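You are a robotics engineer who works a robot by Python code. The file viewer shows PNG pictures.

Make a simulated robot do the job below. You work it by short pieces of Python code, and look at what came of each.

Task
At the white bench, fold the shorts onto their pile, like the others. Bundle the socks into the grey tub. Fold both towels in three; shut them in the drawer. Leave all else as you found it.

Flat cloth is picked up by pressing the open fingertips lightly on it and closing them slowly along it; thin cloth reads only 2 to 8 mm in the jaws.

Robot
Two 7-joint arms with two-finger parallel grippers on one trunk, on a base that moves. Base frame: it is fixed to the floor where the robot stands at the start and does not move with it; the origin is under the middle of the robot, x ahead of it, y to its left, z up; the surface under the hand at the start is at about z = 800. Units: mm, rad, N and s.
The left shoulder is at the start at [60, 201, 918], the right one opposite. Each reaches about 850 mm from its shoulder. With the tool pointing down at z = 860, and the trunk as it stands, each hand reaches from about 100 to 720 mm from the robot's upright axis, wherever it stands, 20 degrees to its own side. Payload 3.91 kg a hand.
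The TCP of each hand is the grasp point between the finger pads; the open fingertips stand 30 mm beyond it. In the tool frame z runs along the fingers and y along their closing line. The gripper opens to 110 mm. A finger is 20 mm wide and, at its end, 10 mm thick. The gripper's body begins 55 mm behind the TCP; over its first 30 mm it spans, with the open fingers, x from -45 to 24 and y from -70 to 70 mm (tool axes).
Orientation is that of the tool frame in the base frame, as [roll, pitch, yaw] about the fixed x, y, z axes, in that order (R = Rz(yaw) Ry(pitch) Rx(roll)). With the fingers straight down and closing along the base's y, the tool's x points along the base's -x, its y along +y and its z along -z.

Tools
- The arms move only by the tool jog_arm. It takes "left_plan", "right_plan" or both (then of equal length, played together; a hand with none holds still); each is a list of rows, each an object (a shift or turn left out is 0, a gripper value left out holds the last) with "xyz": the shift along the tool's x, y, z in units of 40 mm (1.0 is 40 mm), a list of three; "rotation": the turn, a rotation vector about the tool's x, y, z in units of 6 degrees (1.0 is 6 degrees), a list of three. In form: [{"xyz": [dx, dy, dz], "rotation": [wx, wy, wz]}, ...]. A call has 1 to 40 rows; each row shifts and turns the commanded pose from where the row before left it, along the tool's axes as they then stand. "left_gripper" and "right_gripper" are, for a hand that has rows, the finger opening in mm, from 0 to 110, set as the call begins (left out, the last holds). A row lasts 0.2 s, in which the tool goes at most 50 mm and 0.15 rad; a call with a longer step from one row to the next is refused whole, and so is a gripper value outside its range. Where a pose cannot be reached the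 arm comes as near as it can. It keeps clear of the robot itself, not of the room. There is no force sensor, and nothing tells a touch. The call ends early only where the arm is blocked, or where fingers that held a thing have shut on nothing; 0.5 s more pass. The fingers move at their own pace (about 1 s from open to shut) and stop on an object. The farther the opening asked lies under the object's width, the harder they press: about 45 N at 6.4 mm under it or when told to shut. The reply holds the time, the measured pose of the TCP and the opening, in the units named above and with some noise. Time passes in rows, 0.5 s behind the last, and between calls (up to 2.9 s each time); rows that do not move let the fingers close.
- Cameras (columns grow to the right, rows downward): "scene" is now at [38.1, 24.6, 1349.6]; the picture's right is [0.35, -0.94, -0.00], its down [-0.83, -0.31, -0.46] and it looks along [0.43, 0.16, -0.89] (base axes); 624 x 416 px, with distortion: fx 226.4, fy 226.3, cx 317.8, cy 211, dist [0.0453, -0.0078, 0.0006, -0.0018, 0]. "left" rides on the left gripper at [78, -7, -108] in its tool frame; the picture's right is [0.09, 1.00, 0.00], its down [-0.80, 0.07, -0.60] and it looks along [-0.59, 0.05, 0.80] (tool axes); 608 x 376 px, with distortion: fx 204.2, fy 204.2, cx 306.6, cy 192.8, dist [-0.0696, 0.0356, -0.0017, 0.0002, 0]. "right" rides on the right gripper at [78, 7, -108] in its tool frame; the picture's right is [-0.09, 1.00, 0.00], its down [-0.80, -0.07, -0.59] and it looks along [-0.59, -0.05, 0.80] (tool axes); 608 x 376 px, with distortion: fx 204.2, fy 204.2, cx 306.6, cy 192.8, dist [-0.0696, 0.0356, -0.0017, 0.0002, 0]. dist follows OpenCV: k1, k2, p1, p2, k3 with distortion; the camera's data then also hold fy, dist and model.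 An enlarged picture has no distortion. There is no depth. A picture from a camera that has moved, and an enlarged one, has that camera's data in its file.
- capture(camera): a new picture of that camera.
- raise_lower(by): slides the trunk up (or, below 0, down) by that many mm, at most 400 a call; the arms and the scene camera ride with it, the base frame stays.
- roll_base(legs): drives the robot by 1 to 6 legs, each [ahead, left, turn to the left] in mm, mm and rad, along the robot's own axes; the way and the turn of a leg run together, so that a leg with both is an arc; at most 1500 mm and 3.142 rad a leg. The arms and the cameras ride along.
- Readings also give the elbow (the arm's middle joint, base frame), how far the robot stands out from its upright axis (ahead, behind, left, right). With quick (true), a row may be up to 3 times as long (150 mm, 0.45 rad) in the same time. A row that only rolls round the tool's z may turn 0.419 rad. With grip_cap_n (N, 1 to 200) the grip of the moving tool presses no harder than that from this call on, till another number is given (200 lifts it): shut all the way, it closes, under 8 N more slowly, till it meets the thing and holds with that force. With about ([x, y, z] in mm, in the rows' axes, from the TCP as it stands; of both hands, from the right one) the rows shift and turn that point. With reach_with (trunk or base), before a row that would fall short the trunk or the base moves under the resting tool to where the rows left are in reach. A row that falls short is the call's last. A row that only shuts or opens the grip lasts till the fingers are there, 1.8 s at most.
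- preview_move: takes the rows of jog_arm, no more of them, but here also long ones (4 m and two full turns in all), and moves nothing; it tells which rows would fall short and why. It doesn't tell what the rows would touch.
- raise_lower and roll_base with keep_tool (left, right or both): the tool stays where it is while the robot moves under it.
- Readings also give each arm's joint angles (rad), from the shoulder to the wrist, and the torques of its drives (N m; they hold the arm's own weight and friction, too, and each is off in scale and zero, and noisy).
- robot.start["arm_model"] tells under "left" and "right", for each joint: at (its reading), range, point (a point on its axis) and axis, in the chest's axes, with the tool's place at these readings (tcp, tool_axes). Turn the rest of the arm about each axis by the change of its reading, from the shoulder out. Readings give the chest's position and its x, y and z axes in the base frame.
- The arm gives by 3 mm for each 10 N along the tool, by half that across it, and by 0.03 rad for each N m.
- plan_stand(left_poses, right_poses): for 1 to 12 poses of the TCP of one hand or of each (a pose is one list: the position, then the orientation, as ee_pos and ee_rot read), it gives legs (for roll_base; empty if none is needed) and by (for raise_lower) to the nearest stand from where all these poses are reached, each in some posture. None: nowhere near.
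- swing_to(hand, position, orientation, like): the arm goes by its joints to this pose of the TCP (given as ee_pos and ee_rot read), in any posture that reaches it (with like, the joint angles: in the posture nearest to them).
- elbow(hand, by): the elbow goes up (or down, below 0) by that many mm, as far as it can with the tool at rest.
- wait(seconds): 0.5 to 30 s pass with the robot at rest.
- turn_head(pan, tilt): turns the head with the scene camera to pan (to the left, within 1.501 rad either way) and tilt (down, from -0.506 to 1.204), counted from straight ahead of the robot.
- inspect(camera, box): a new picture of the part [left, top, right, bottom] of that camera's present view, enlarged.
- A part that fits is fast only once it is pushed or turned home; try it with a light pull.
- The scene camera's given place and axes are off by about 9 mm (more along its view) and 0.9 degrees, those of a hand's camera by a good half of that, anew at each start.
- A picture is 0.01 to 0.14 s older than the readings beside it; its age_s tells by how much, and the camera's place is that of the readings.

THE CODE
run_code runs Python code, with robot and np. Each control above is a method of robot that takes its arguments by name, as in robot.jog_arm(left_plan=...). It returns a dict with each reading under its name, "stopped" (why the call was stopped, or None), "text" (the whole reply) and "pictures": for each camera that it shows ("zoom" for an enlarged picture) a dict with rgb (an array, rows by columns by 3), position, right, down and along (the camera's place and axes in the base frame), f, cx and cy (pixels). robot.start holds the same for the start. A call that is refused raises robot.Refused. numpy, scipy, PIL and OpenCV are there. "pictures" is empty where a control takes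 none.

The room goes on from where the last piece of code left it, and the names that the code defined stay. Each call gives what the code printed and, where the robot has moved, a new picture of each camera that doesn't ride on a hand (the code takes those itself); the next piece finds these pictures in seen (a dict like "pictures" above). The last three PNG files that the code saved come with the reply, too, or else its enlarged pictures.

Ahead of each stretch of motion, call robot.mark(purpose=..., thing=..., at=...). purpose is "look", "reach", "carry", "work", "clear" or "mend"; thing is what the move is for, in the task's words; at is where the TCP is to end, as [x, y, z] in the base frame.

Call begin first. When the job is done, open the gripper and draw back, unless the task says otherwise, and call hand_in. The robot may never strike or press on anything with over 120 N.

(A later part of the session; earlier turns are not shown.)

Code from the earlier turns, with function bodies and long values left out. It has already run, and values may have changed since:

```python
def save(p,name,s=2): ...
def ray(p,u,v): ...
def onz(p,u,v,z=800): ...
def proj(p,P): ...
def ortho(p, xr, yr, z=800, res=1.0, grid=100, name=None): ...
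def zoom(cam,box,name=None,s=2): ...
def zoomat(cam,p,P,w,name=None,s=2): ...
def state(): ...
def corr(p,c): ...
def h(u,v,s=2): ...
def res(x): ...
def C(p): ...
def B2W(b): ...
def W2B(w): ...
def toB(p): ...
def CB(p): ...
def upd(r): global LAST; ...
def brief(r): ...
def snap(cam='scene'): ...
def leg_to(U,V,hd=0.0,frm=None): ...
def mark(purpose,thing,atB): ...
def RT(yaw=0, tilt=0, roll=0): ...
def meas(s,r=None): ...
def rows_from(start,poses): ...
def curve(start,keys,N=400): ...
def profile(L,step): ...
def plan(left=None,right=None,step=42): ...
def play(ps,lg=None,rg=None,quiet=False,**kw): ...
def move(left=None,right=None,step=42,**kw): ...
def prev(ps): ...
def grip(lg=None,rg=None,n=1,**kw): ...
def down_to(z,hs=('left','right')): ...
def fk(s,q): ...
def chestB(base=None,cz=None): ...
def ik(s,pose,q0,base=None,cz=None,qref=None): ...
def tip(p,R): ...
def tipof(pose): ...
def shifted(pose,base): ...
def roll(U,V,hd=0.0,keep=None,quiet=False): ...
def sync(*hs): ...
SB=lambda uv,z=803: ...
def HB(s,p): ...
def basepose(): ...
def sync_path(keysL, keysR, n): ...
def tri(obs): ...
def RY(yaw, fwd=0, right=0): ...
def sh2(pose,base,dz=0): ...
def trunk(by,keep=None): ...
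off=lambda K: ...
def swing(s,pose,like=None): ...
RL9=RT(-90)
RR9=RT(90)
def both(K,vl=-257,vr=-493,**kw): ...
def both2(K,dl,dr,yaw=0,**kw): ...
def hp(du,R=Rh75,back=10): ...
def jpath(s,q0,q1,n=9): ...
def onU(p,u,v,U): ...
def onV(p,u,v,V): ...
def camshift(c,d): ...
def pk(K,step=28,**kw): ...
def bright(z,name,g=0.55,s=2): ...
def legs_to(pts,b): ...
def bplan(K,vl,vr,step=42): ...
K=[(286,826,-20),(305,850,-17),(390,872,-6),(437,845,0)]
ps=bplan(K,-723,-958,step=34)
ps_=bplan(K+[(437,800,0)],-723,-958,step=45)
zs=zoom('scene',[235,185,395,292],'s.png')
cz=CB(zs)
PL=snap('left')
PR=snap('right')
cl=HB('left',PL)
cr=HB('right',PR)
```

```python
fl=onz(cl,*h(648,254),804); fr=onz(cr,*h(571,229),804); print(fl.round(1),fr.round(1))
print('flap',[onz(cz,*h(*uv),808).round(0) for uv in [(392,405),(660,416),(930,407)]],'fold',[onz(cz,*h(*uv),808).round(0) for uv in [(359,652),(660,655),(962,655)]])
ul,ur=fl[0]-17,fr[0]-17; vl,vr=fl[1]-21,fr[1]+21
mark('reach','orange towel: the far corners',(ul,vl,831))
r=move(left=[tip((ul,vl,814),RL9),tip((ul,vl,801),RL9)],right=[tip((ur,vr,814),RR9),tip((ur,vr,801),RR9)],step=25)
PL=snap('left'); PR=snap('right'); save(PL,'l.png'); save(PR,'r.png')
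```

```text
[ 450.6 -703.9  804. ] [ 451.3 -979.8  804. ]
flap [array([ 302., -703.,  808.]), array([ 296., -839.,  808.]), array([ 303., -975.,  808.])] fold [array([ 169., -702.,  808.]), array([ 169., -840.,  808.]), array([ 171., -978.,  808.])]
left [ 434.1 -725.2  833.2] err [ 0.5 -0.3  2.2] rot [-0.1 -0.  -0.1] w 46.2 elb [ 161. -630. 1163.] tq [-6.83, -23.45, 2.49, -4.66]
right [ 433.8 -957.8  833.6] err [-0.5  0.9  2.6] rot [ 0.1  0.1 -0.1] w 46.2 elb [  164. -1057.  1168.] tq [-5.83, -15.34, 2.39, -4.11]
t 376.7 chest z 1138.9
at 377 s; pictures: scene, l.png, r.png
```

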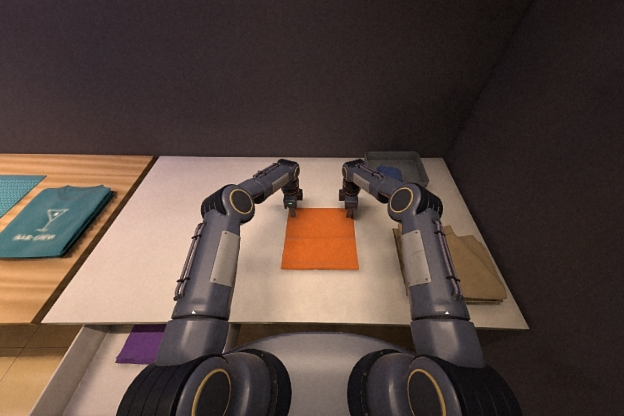

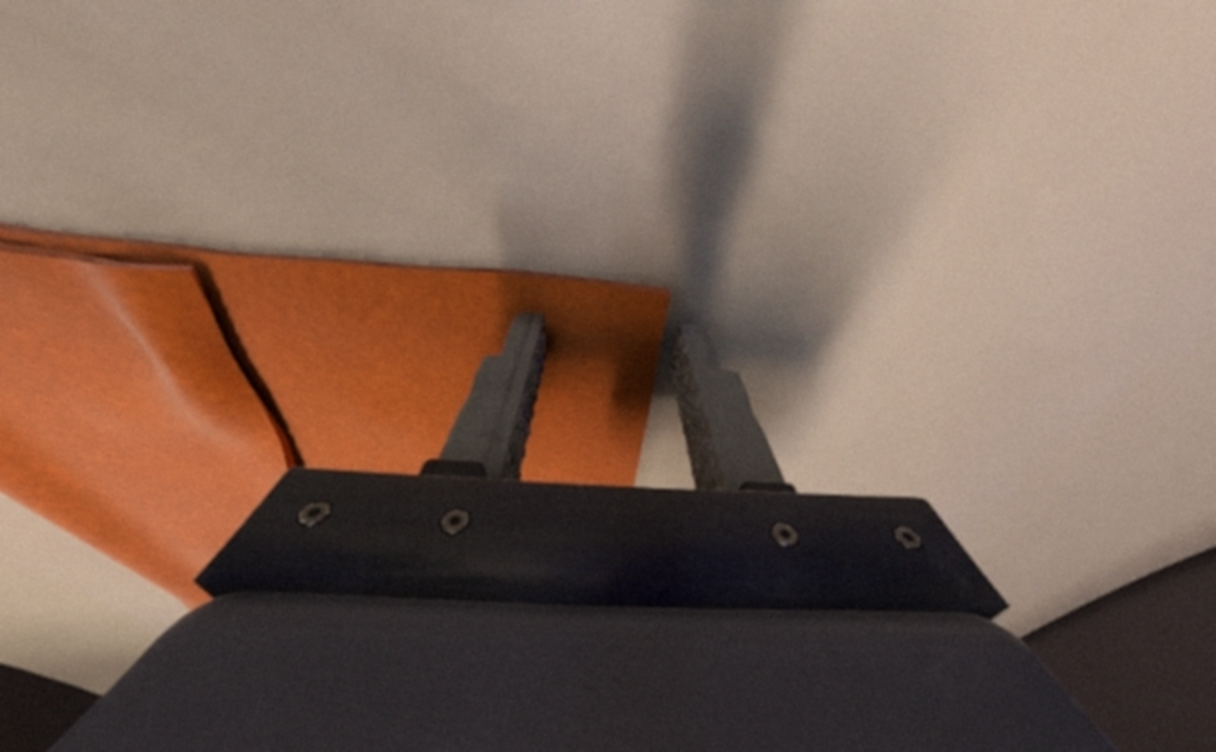

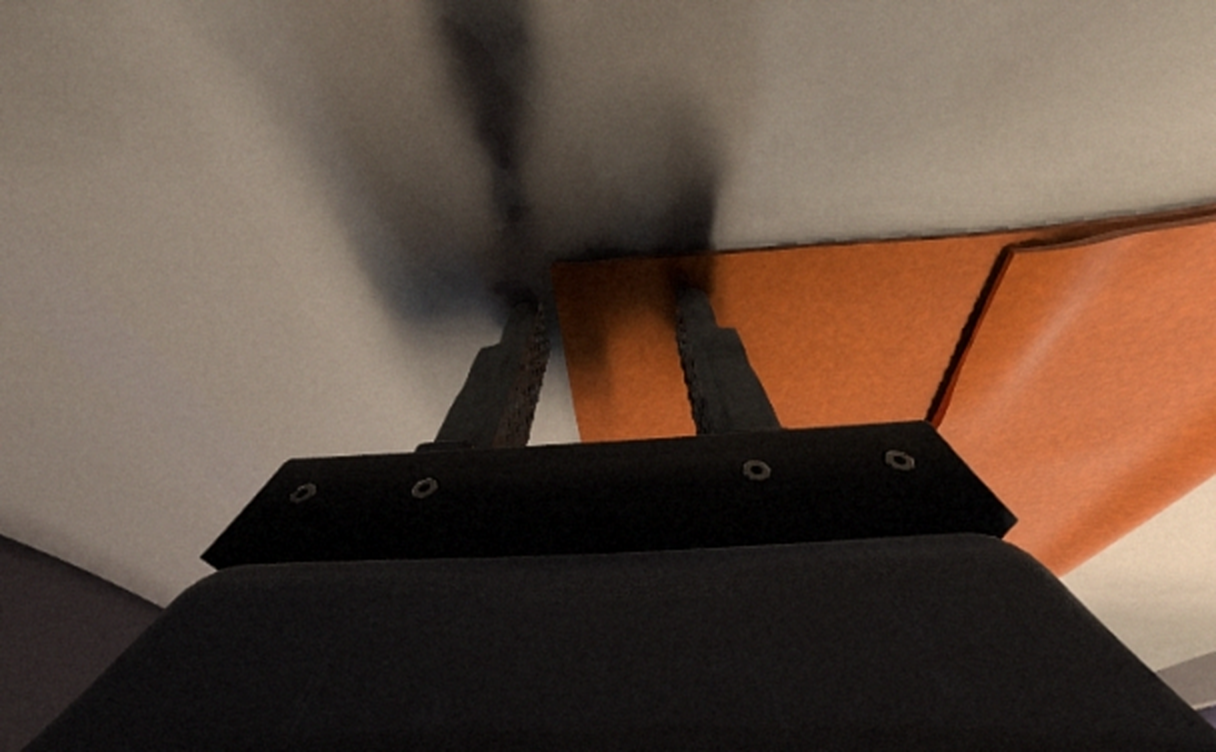

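```python
r=grip(0,0,n=2,grip_cap_n=7.9)
r=grip(0,0,n=1,grip_cap_n=18)
P=snap('scene'); zs=zoom('scene',[235,185,395,292],'s.png'); cz=CB(zs)
PL=snap('left'); PR=snap('right'); zoom('left',[220,110,400,230],'l.png'); zoom('right',[215,95,395,215],'r.png')
```

```text
left [ 434.2 -725.4  833.5] err [ 0.6 -0.5  2.5] rot [-0.1 -0.1  0. ] w 5.8 elb [ 161. -630. 1164.] tq [-7.04, -23.1, 2.97, -4.97]
right [ 434.5 -958.   833.7] err [0.1 0.8 2.7] rot [ 0.3  0.1 -0.3] w 7.8 elb [  164. -1057.  1167.] tq [-5.31, -15.43, 2.66, -3.87]
t 380.5 chest z 1138.8
left [ 433.8 -725.5  833.6] err [ 0.2 -0.6  2.6] rot [ 0.  -0.1  0. ] w 5.1 elb [ 161. -630. 1164.] tq [-6.87, -23.41, 3.19, -4.95]
right [ 434.6 -957.6  833.8] err [0.2 1.2 2.8] rot [ 0.1 -0.  -0. ] w 5.1 elb [  164. -1056.  1167.] tq [-5.92, -15.75, 3.01, -4.39]
t 381.5 chest z 1138.8
at 382 s; pictures: scene, s.png, l.png, r.png
```

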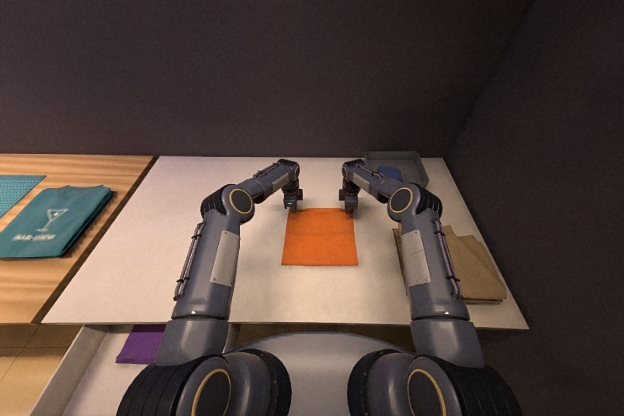

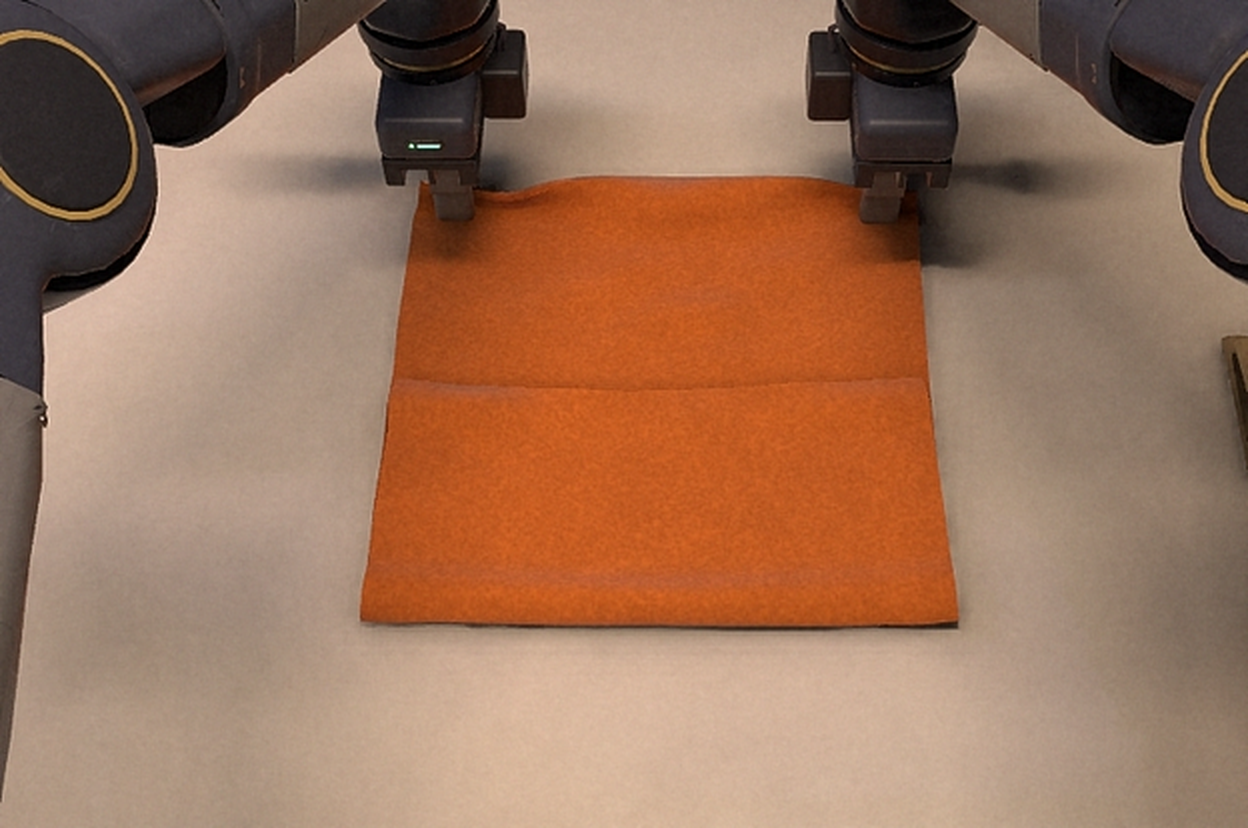

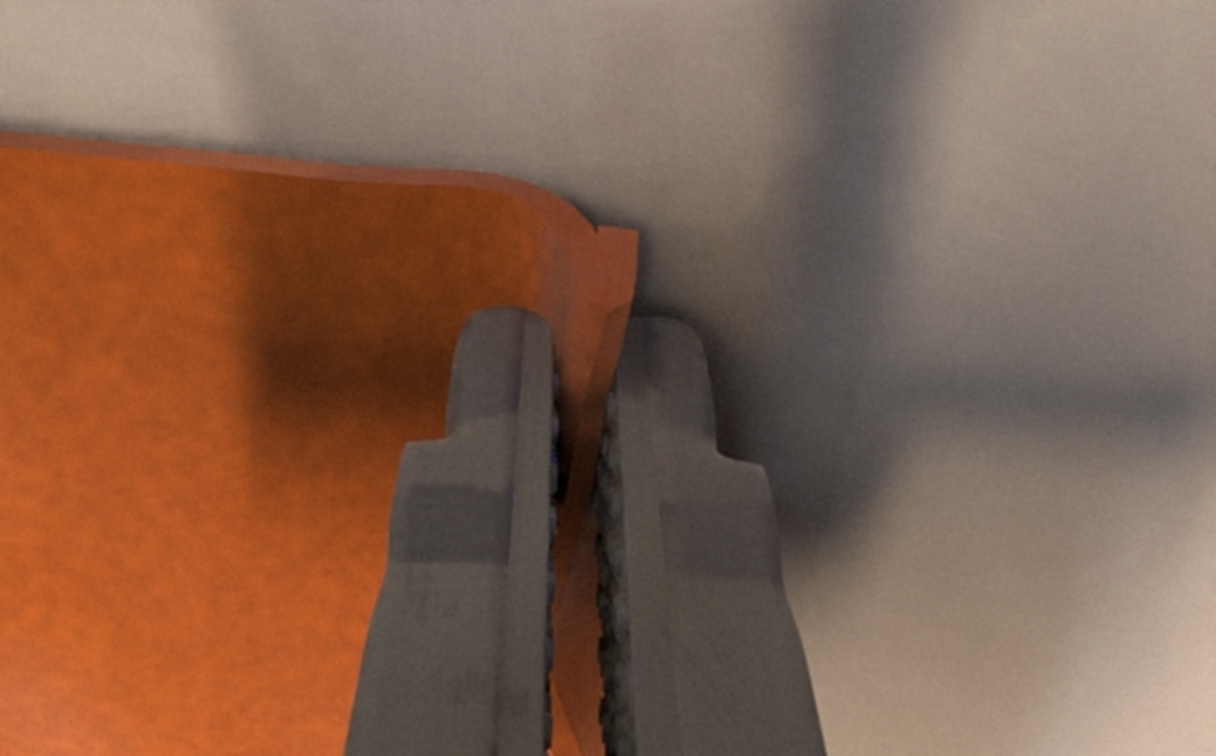

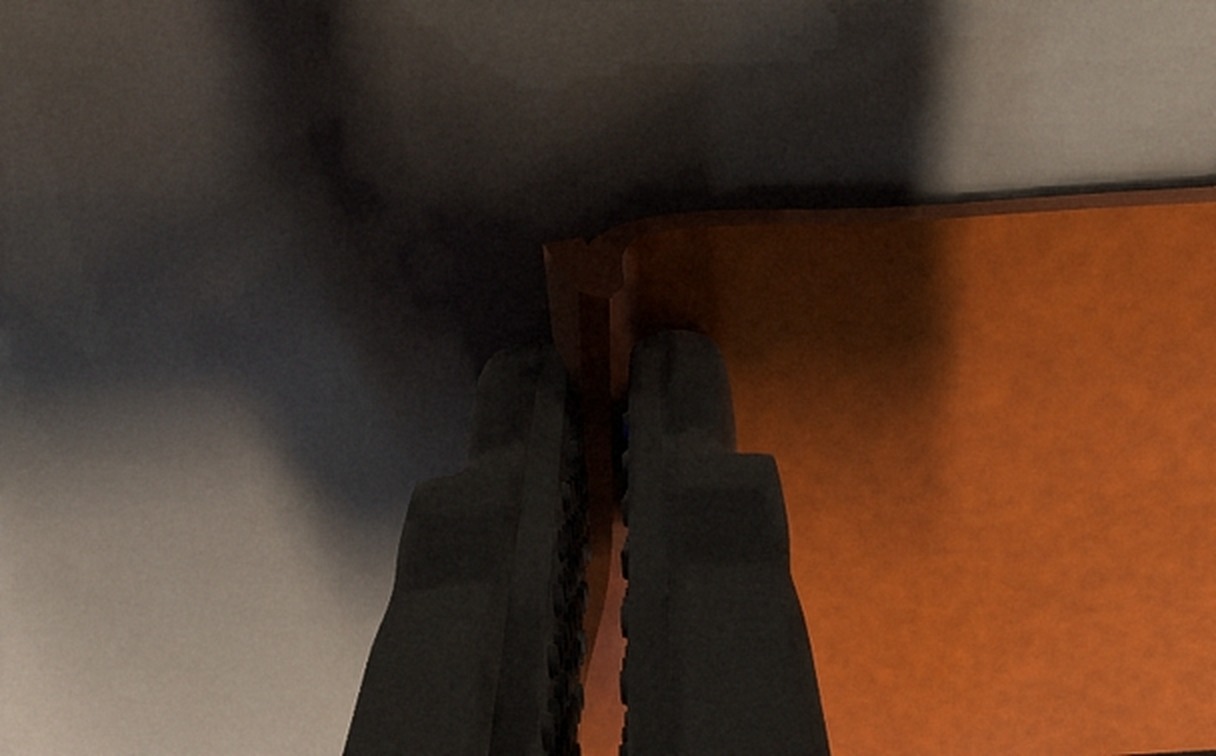

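```python
nl=onz(cz,*h(361,620),808); nr=onz(cz,*h(958,624),808)
print(nl.round(0),nr.round(0),[onz(cz,*h(*uv),808).round(0) for uv in [(394,379),(660,389),(927,378)]],[onz(cz,*h(*uv),804).round(0) for uv in [(413,215),(920,215)]])
mark('work','orange towel: fold the far third over',(213,-724,855))
K=[(428,842,-4),(387,890,0),(317,906,8),(259,872,15),(224,828,20)]
ps=bplan(K,-724,-958,step=28); prev(ps)
r=play(ps)
P=snap('scene'); zs=zoom('scene',[235,195,395,302],'s.png'); cz=CB(zs)
PL=snap('left'); PR=snap('right'); save(PL,'l.png'); save(PR,'r.png')
cl=HB('left',PL); cr=HB('right',PR)
```

```text
[ 185. -701.  808.] [ 186. -978.  808.] [array([ 317., -702.,  808.]), array([ 312., -839.,  808.]), array([ 320., -975.,  808.])] [array([ 426., -701.,  804.]), array([ 428., -980.,  804.])]
every row is in reach
left [ 213.7 -724.3  857.7] err [-0.1 -0.3  1.5] rot [ 0.1  0.2 -0.3] w 4.8 elb [  89. -644. 1348.] tq [-5.67, -16.77, 1.85, -2.57]
right [ 212.2 -957.6  857.2] err [-1.5  0.4  1. ] rot [-0.1  0.3  0.2] w 4.8 elb [   92. -1036.  1349.] tq [-4.73, -10.97, 1.78, -3.2]
t 385.0 chest z 1138.9
at 385 s; pictures: scene, s.png, l.png, r.png
```

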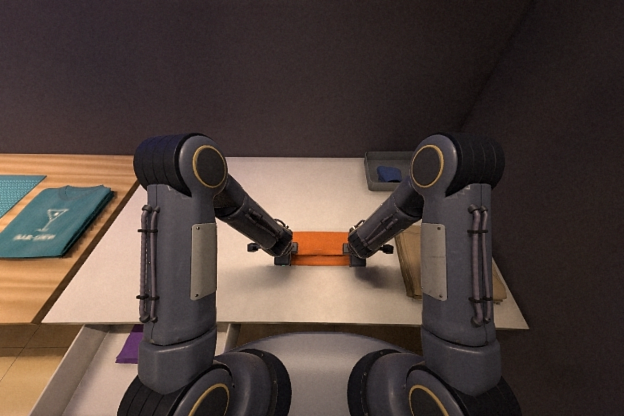

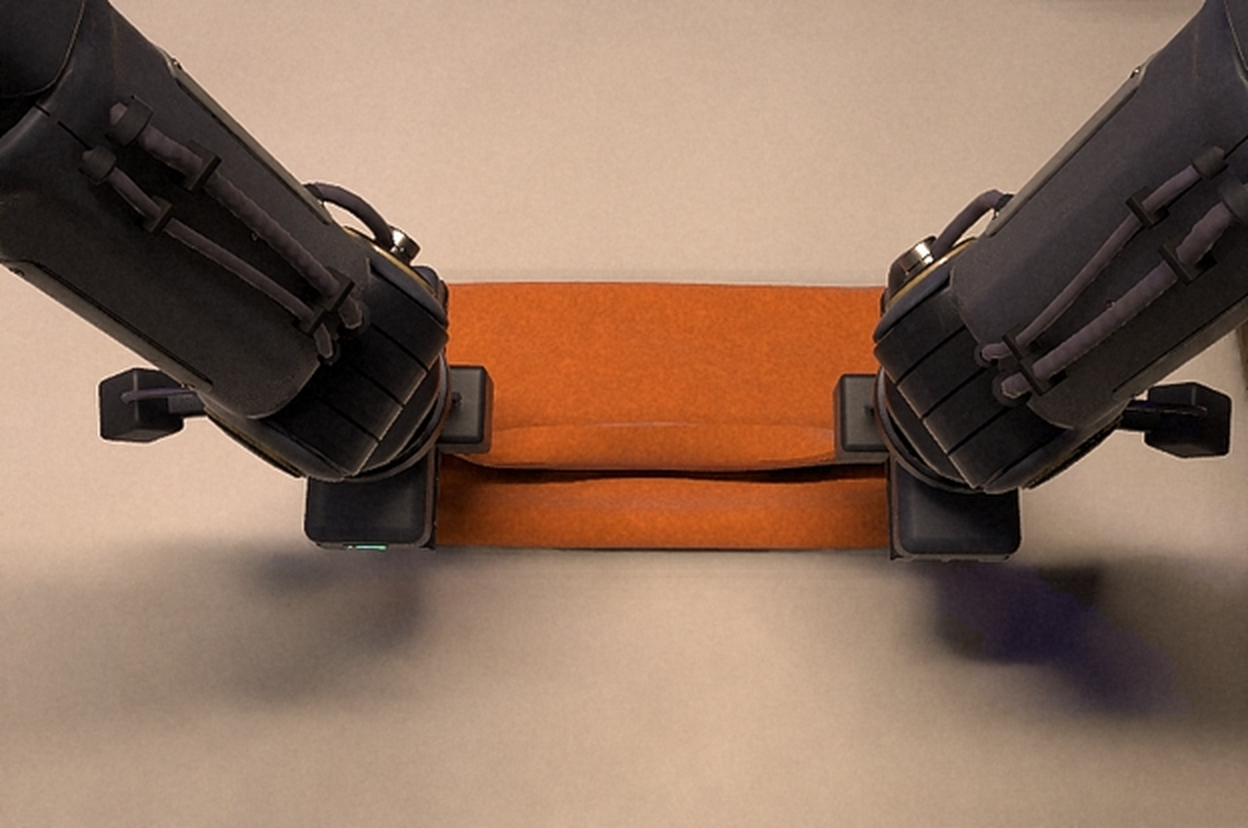

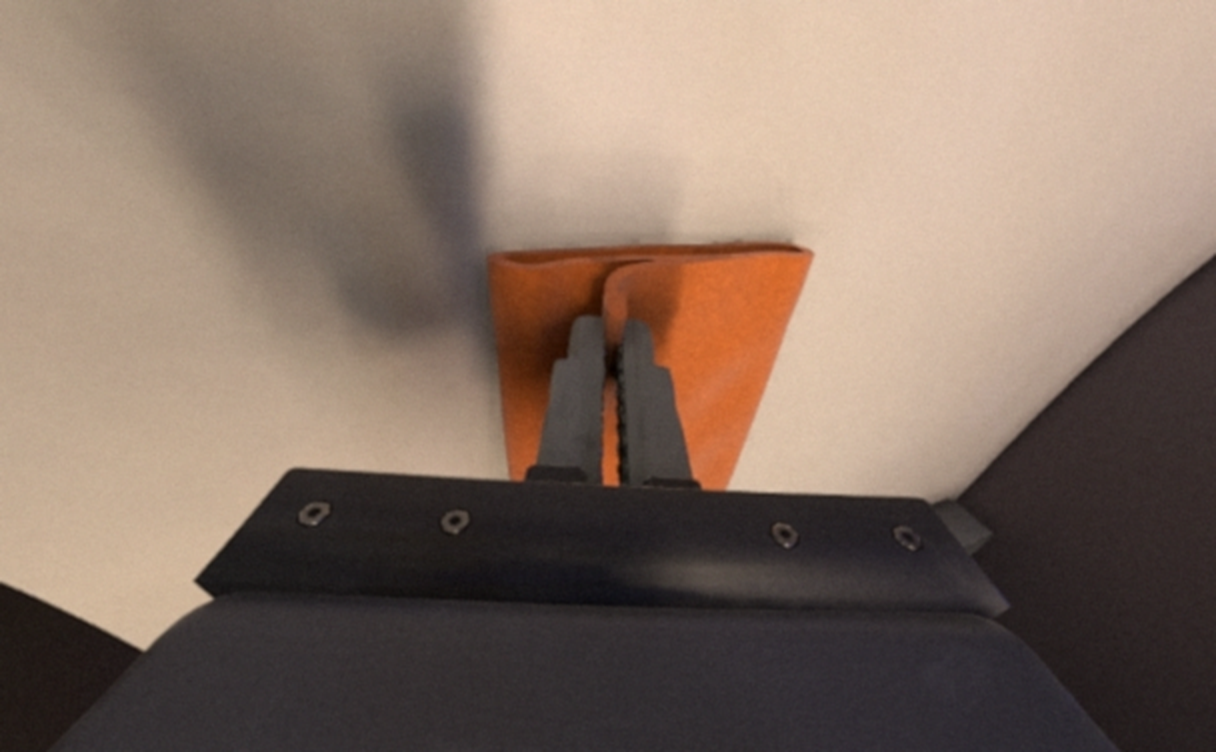

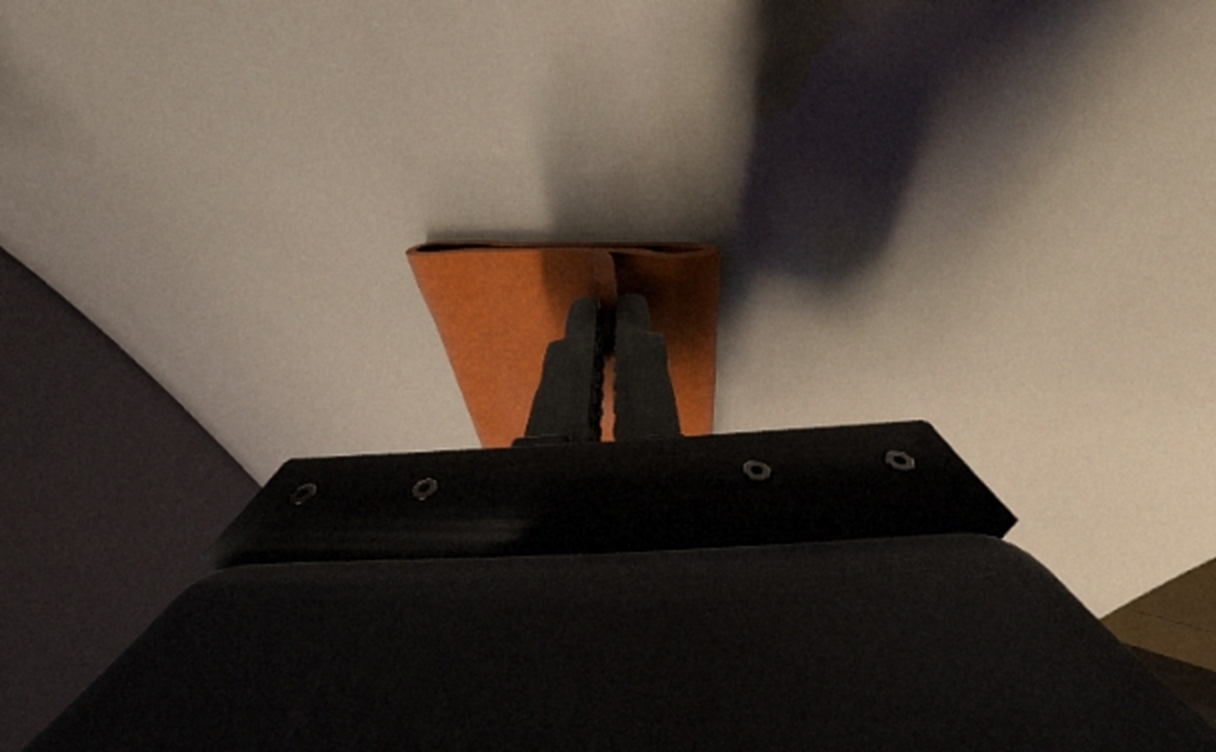

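```python
print('L',onz(cl,*h(490,257),810).round(0),onz(cl,*h(812,253),812).round(0))
print('R',onz(cr,*h(719,249),810).round(0),onz(cr,*h(407,252),812).round(0))
print('S',onz(cz,*h(660,282),815).round(0),onz(cz,*h(660,548),808).round(0))
z1=zoom('left',[235,100,415,211],'l.png'); z2=zoom('right',[195,90,375,201],'r.png')
bright(z1,'l.png',0.75); bright(z2,'r.png',0.6)
```

```text
L [ 185. -698.  810.] [ 323. -701.  812.]
R [ 187. -978.  810.] [ 327. -975.  812.]
S [ 326. -838.  815.] [ 184. -840.  808.]
at 385 s; pictures: l.png, r.png
```

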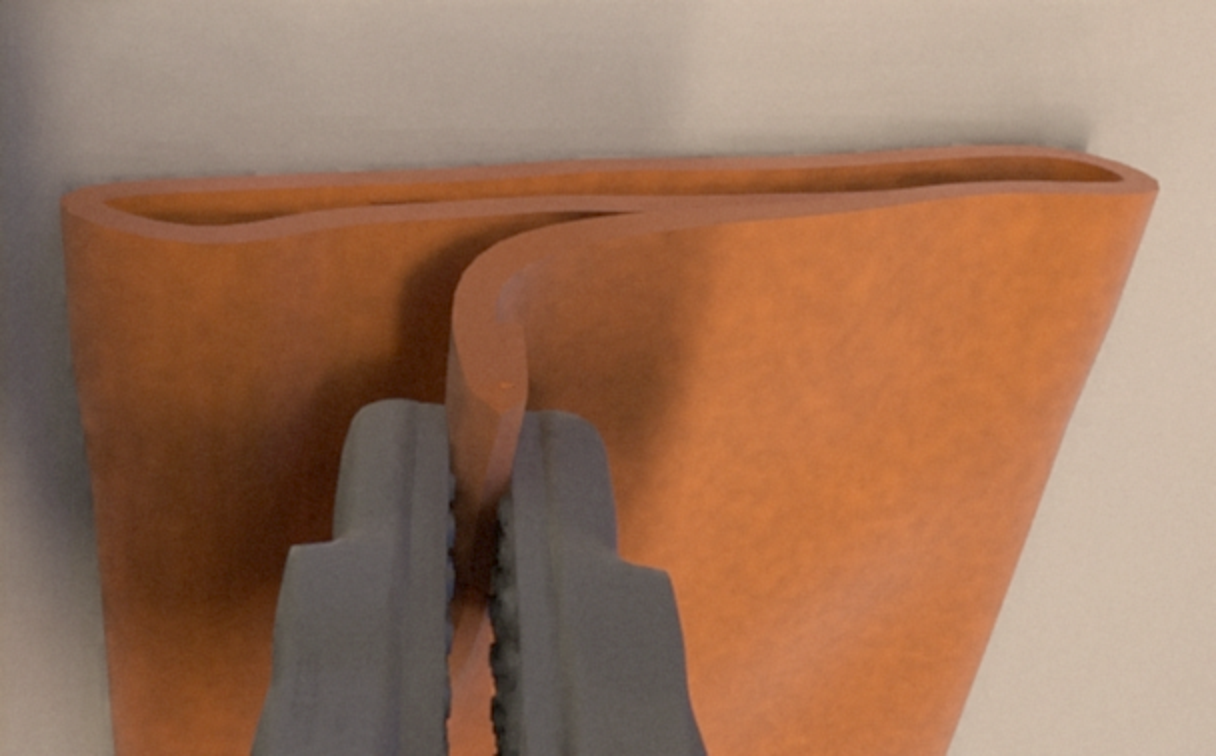

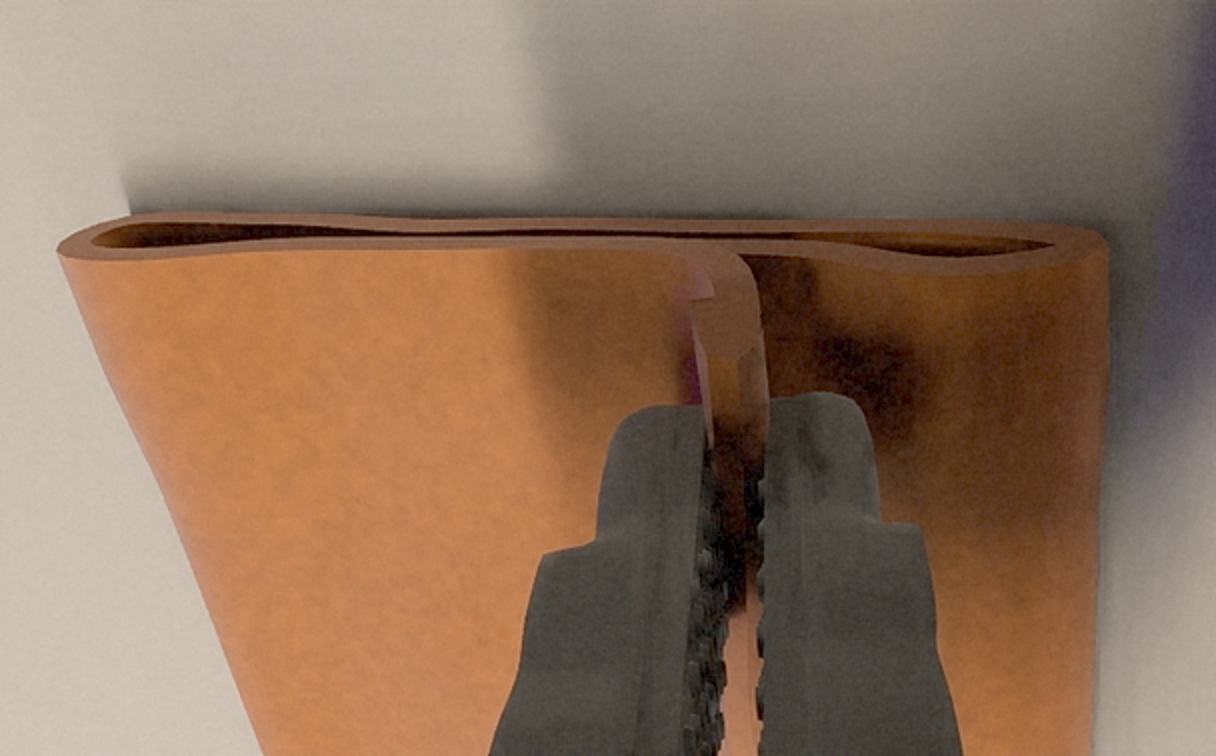

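```python
r=grip(34,34,n=1)
z1=zoom('left',[235,100,415,211],'l.png'); z2=zoom('right',[195,90,375,201],'r.png')
bright(z1,'l.png',0.75); bright(z2,'r.png',0.6)
```

```text
left [ 213.5 -724.4  857. ] err [-0.2 -0.4  0.8] rot [ 0.1 -0.2 -0.3] w 33.7 elb [  90. -640. 1347.] tq [-5.35, -17.01, 2.27, -2.34]
right [ 212.1 -957.6  857.5] err [-1.6  0.4  1.3] rot [-0.1 -0.2  0.2] w 33.7 elb [   93. -1039.  1349.] tq [-3.89, -11.1, 2.35, -2.37]
t 386.0 chest z 1138.9
at 386 s; pictures: scene, l.png, r.png
```

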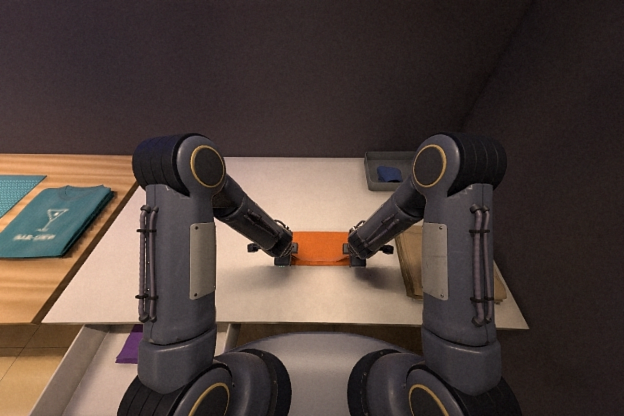

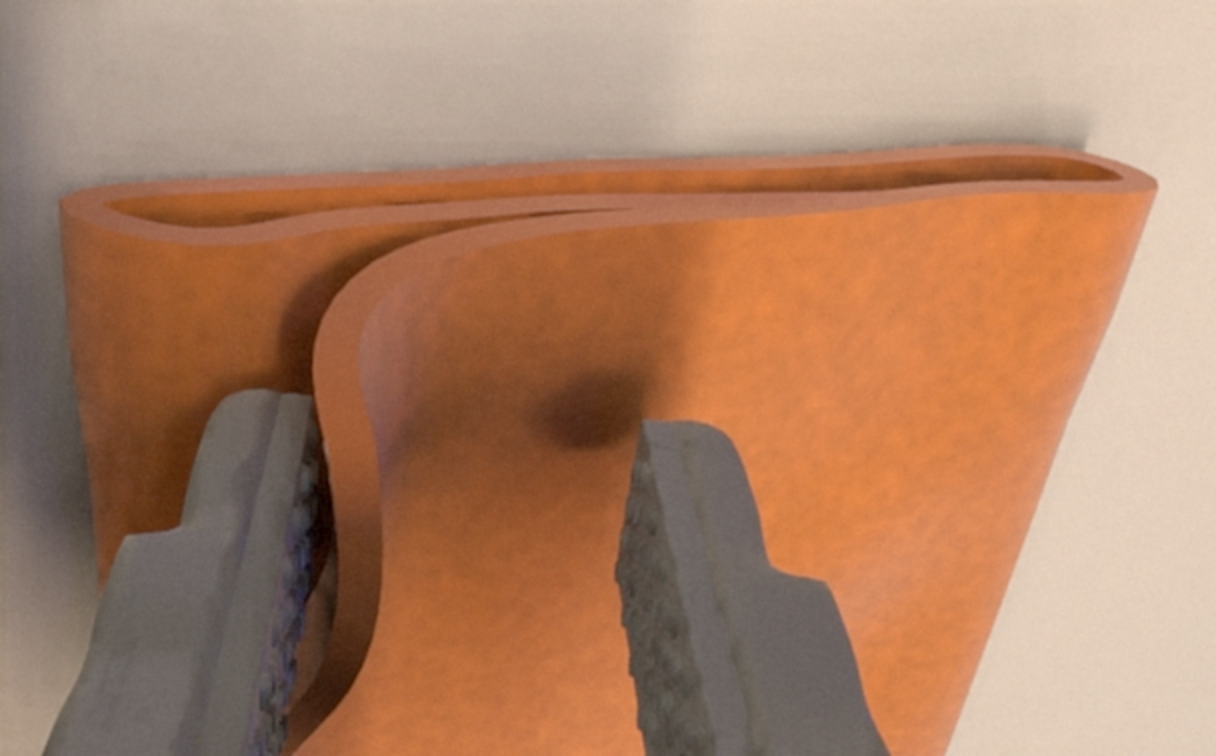

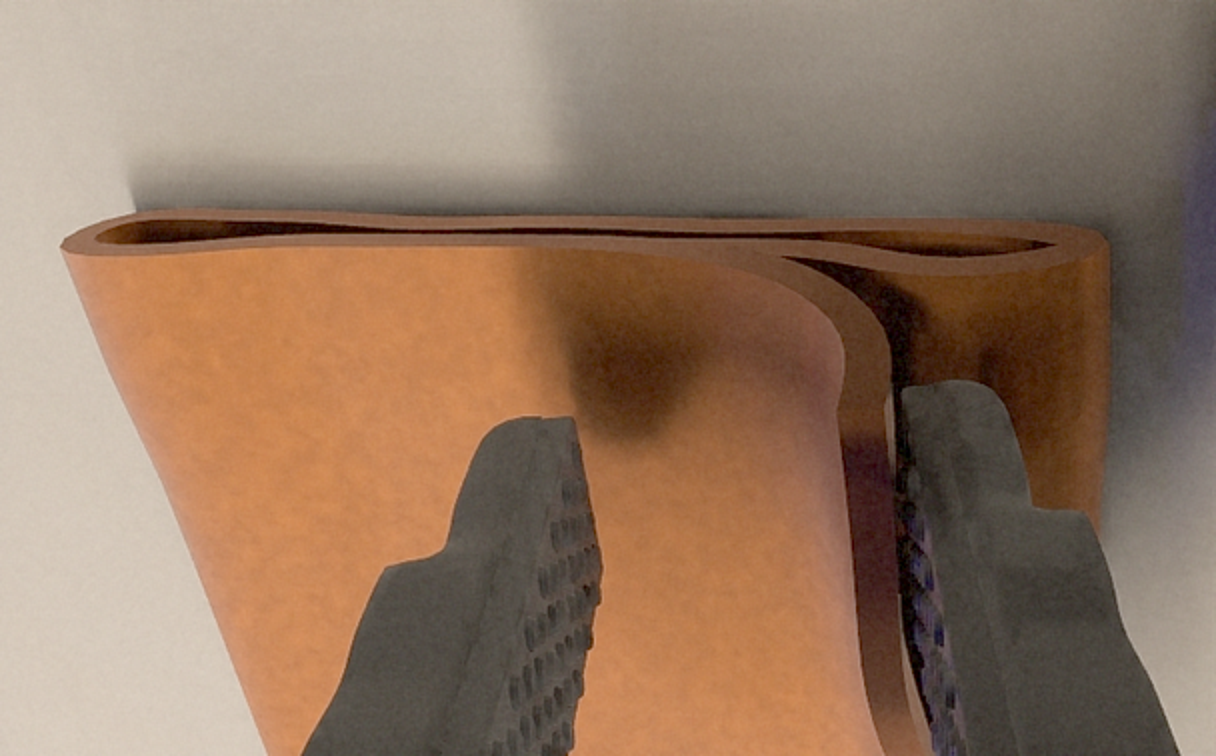

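```python
mark('clear','orange towel: let the hem fall',(185,-724,870))
r=both([(200,827,18),(192,848,14)],-724,-958,step=24)
z1=zoom('left',[235,90,435,213],'l.png'); z2=zoom('right',[185,75,385,198],'r.png')
mark('reach','folded orange towel',(256,-726,875))
r=both([(225,858,5),(256,845,0)],-726,-953,step=30,lg=50,rg=50)
P=snap('scene'); zs=zoom('scene',[235,195,395,302],'s.png'); cz=CB(zs)
PL=snap('left'); PR=snap('right'); save(PL,'l.png'); save(PR,'r.png')
cl=HB('left',PL); cr=HB('right',PR)
```

```text
left [ 184.8 -723.7  878.8] err [0.1 0.3 1.7] rot [-0.1 -0.  -0.3] w 33.7 elb [  62. -665. 1377.] tq [-5.23, -15.65, 1.43, -2.76]
right [ 184.2 -958.4  877.5] err [-0.6 -0.4  0.4] rot [-0.1 -0.2  0.2] w 33.7 elb [   64. -1008.  1378.] tq [-3.43, -10.65, 1.35, -2.44]
t 388.1 chest z 1138.5
left [ 256.  -726.   876.4] err [-0.   0.   1.4] rot [ 0.  -0.1  0.1] w 49.6 elb [ 105. -578. 1314.] tq [-6.12, -19.59, 4.33, -3.63]
right [ 254.8 -953.2  875.8] err [-1.2 -0.2  0.8] rot [ 0.   0.2 -0. ] w 49.6 elb [  109. -1102.  1316.] tq [-4.93, -13.5, 4.14, -3.61]
t 389.5 chest z 1138.6
at 390 s; pictures: scene, s.png, l.png, r.png
```

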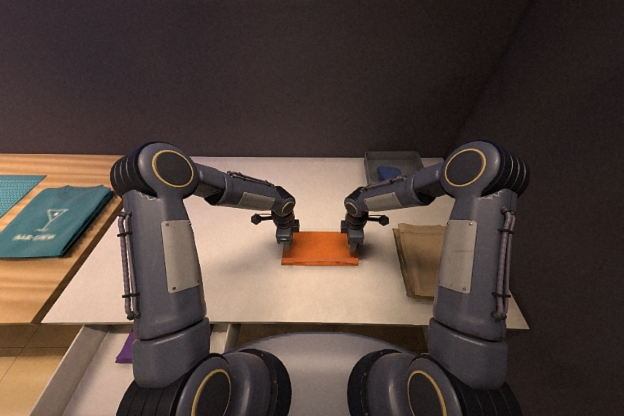

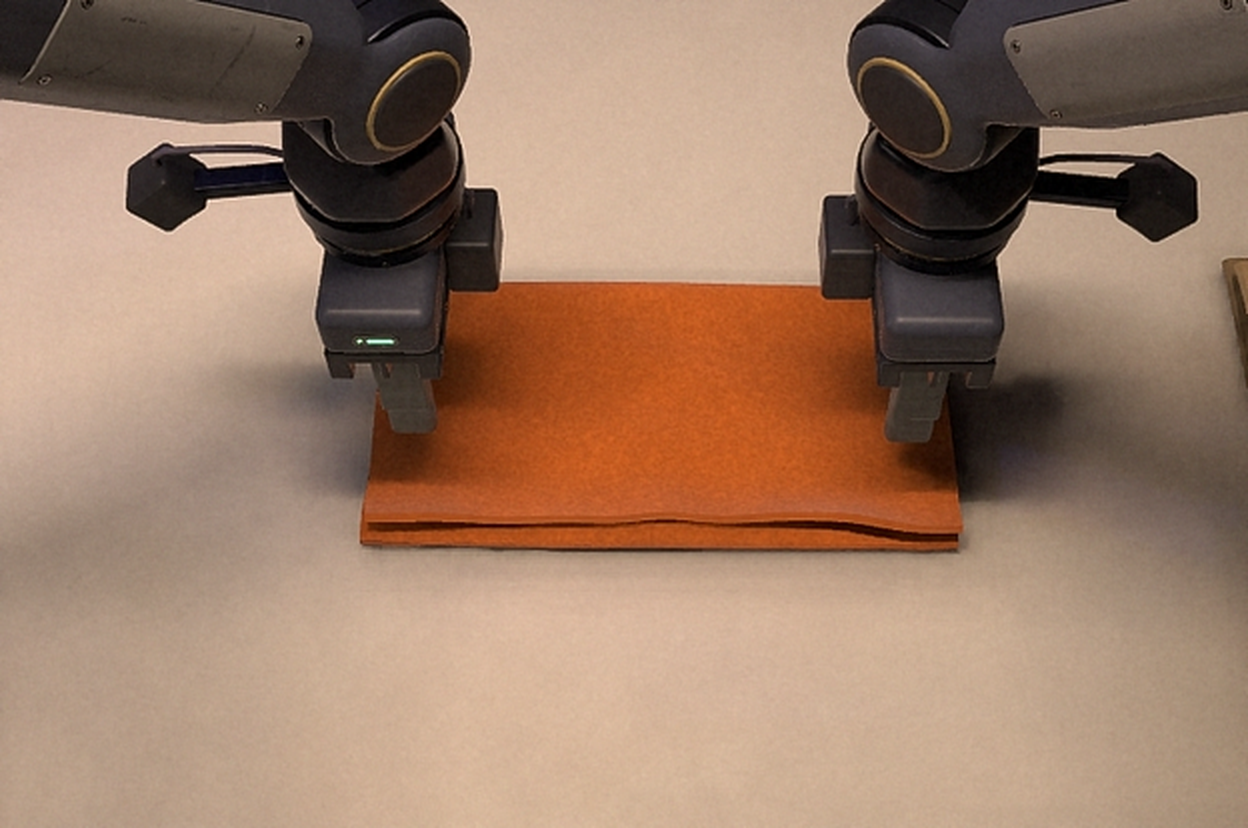

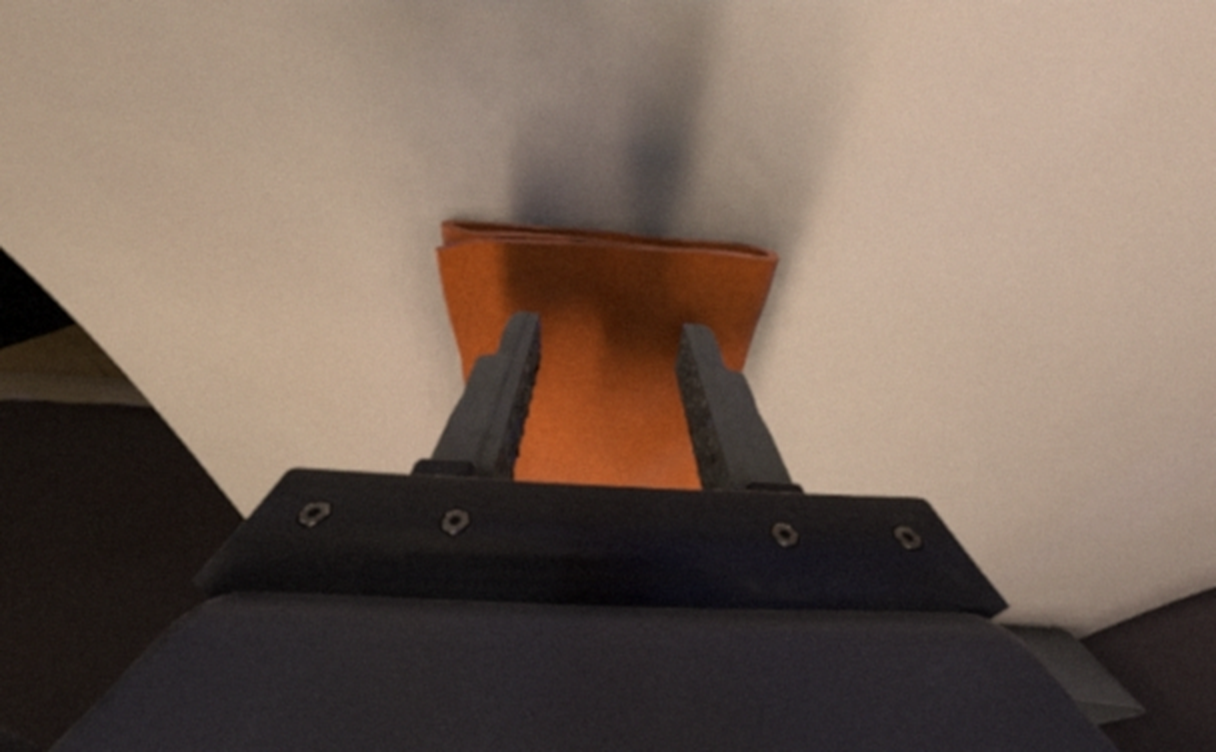

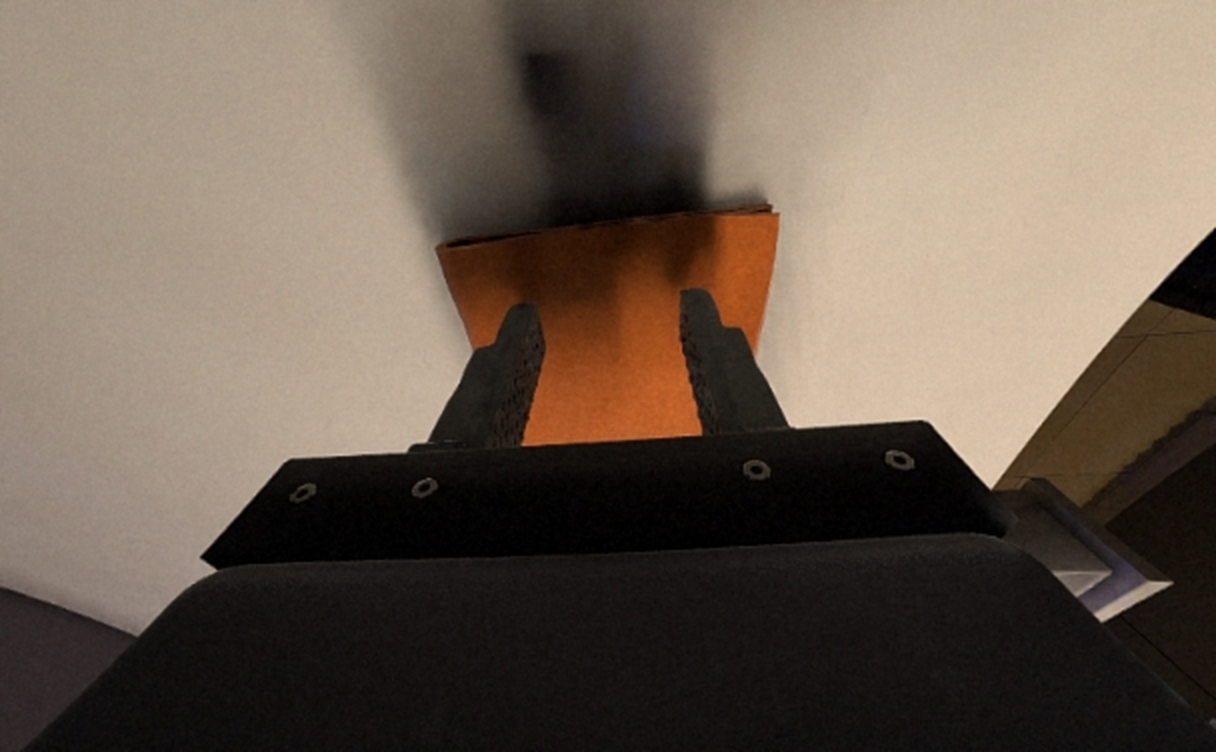

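```python
mark('reach','folded orange towel',(255,-727,836))
r=move(left=[tip((255,-727,816),RL9),tip((255,-727,806),RL9)],right=[tip((257,-952,816),RR9),tip((257,-952,806),RR9)],step=30)
r=grip(0,0,n=2,grip_cap_n=7.9)
r=grip(0,0,n=2,grip_cap_n=24)
zoom('left',[220,100,400,220],'l.png'); zoom('right',[210,100,390,220],'r.png')
```

```text
left [ 255.1 -727.   839.9] err [0.1 0.  3.9] rot [ 0.  -0.3  0.1] w 49.6 elb [ 121. -587. 1292.] tq [-5.78, -15.89, 3.62, -2.73]
right [ 256.2 -951.9  839.8] err [-0.8  0.1  3.8] rot [-0.1  0.  -0.1] w 49.6 elb [  124. -1091.  1293.] tq [-4.09, -9.75, 3.01, -3.09]
t 390.6 chest z 1139.0
left [ 255.9 -727.5  839.6] err [ 0.9 -0.5  3.6] rot [-0.2 -0.  -0.3] w 14.6 elb [ 120. -586. 1290.] tq [-4.92, -17.49, 2.35, -2.06]
right [ 256.5 -951.7  840.5] err [-0.5  0.3  4.5] rot [ 0.1 -0.2 -0. ] w 23.5 elb [  124. -1092.  1293.] tq [-3.23, -8.97, 1.95, -2.29]
t 394.0 chest z 1138.7
left [ 255.6 -727.7  839.5] err [ 0.6 -0.7  3.5] rot [-0.  -0.3 -0.1] w 10.9 elb [ 121. -588. 1291.] tq [-4.93, -16.78, 2.81, -2.64]
right [ 256.6 -951.3  840.8] err [-0.4  0.7  4.8] rot [ 0.2 -0.2 -0.1] w 15.3 elb [  124. -1092.  1293.] tq [-3.43, -9.24, 1.77, -1.59]
t 395.5 chest z 1138.7
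at 395 s; pictures: scene, l.png, r.png
```

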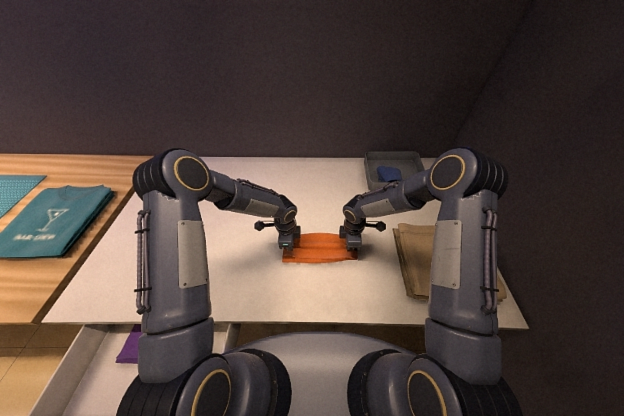

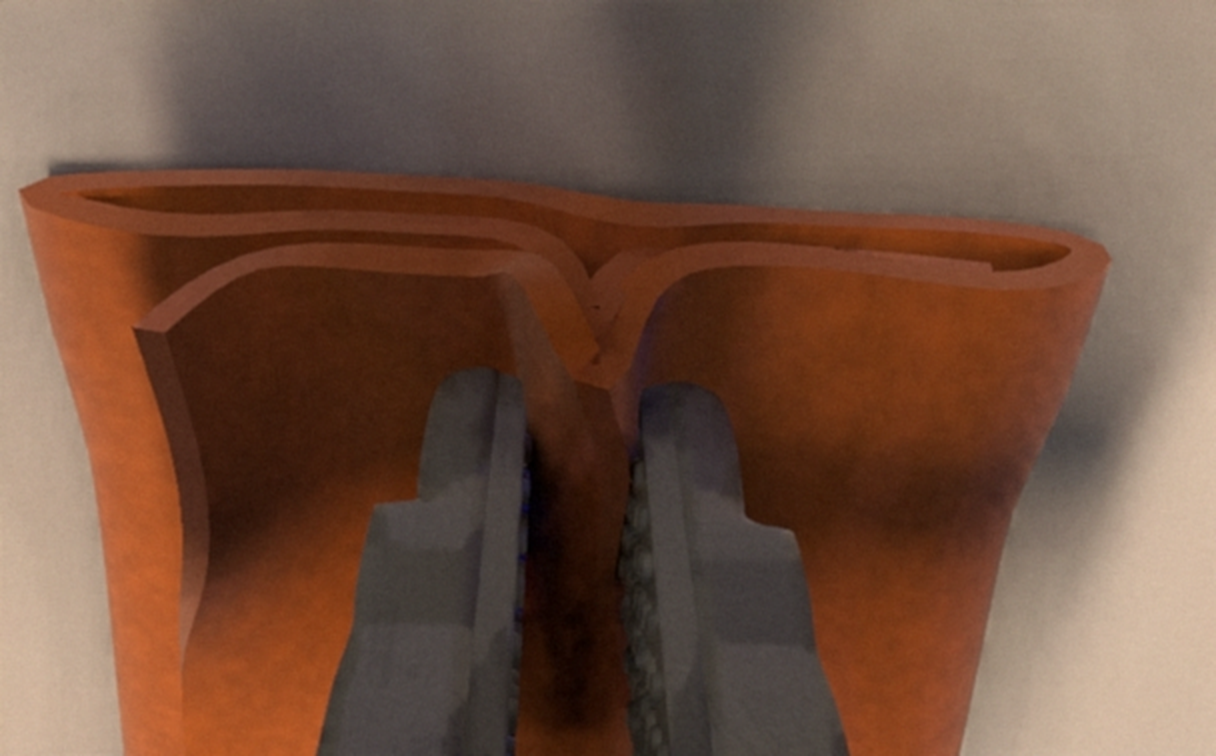

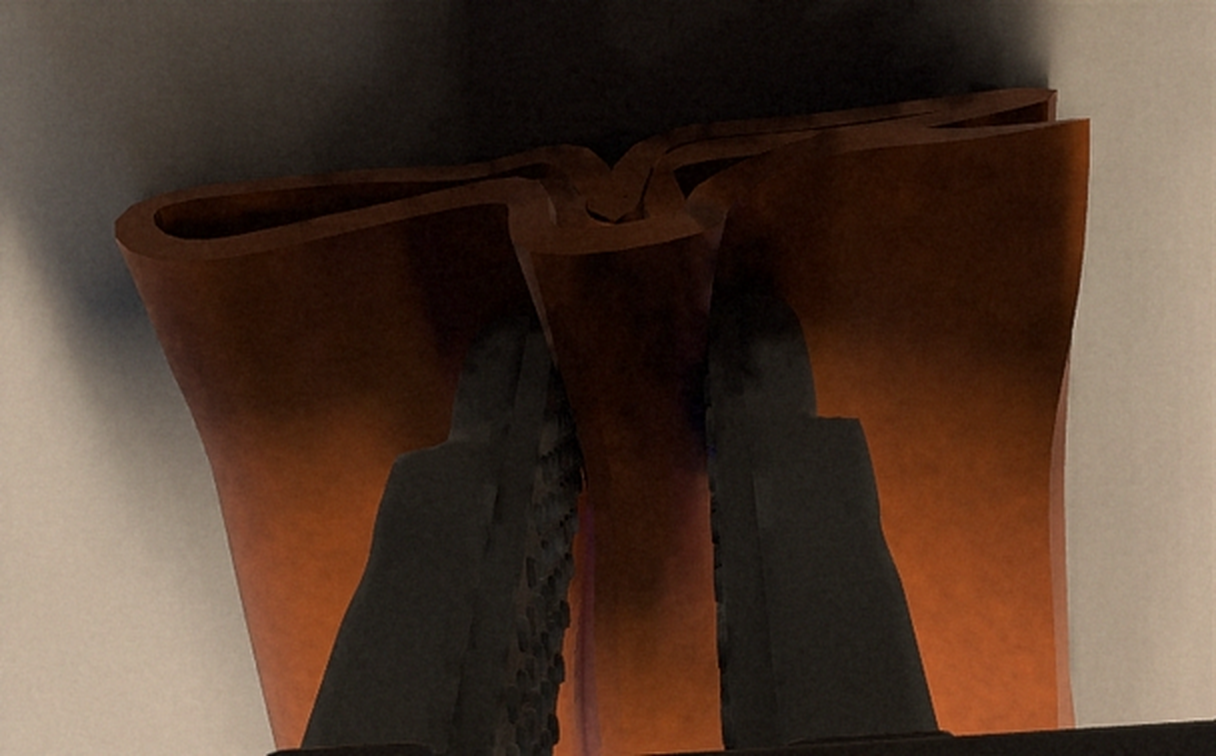

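```python
mark('carry','folded orange towel into the drawer',(-168,-198,690))
r=move(left=[tip((255,-726,850),RL9),tip((235,-726,920),RL9)],right=[tip((256,-953,850),RR9),tip((235,-953,920),RR9)],step=25)
zoom('left',[220,70,400,200],'l.png'); zoom('right',[210,70,390,200],'r.png'); zs=zoom('scene',[235,185,395,292],'s.png')
```

```text
left [ 235.1 -726.8  951.2] err [ 0.1 -0.8  1.2] rot [-0.  -0.2 -0.2] w 10.5 elb [  63. -565. 1365.] tq [-5.23, -17.55, 4.33, -4.87]
right [ 233.9 -952.9  950.7] err [-1.1  0.1  0.7] rot [ 0.2 -0.2 -0.1] w 14.6 elb [   66. -1116.  1367.] tq [-3.87, -12.53, 3.97, -4.22]
t 397.3 chest z 1138.6
at 398 s; pictures: scene, l.png, r.png, s.png
```

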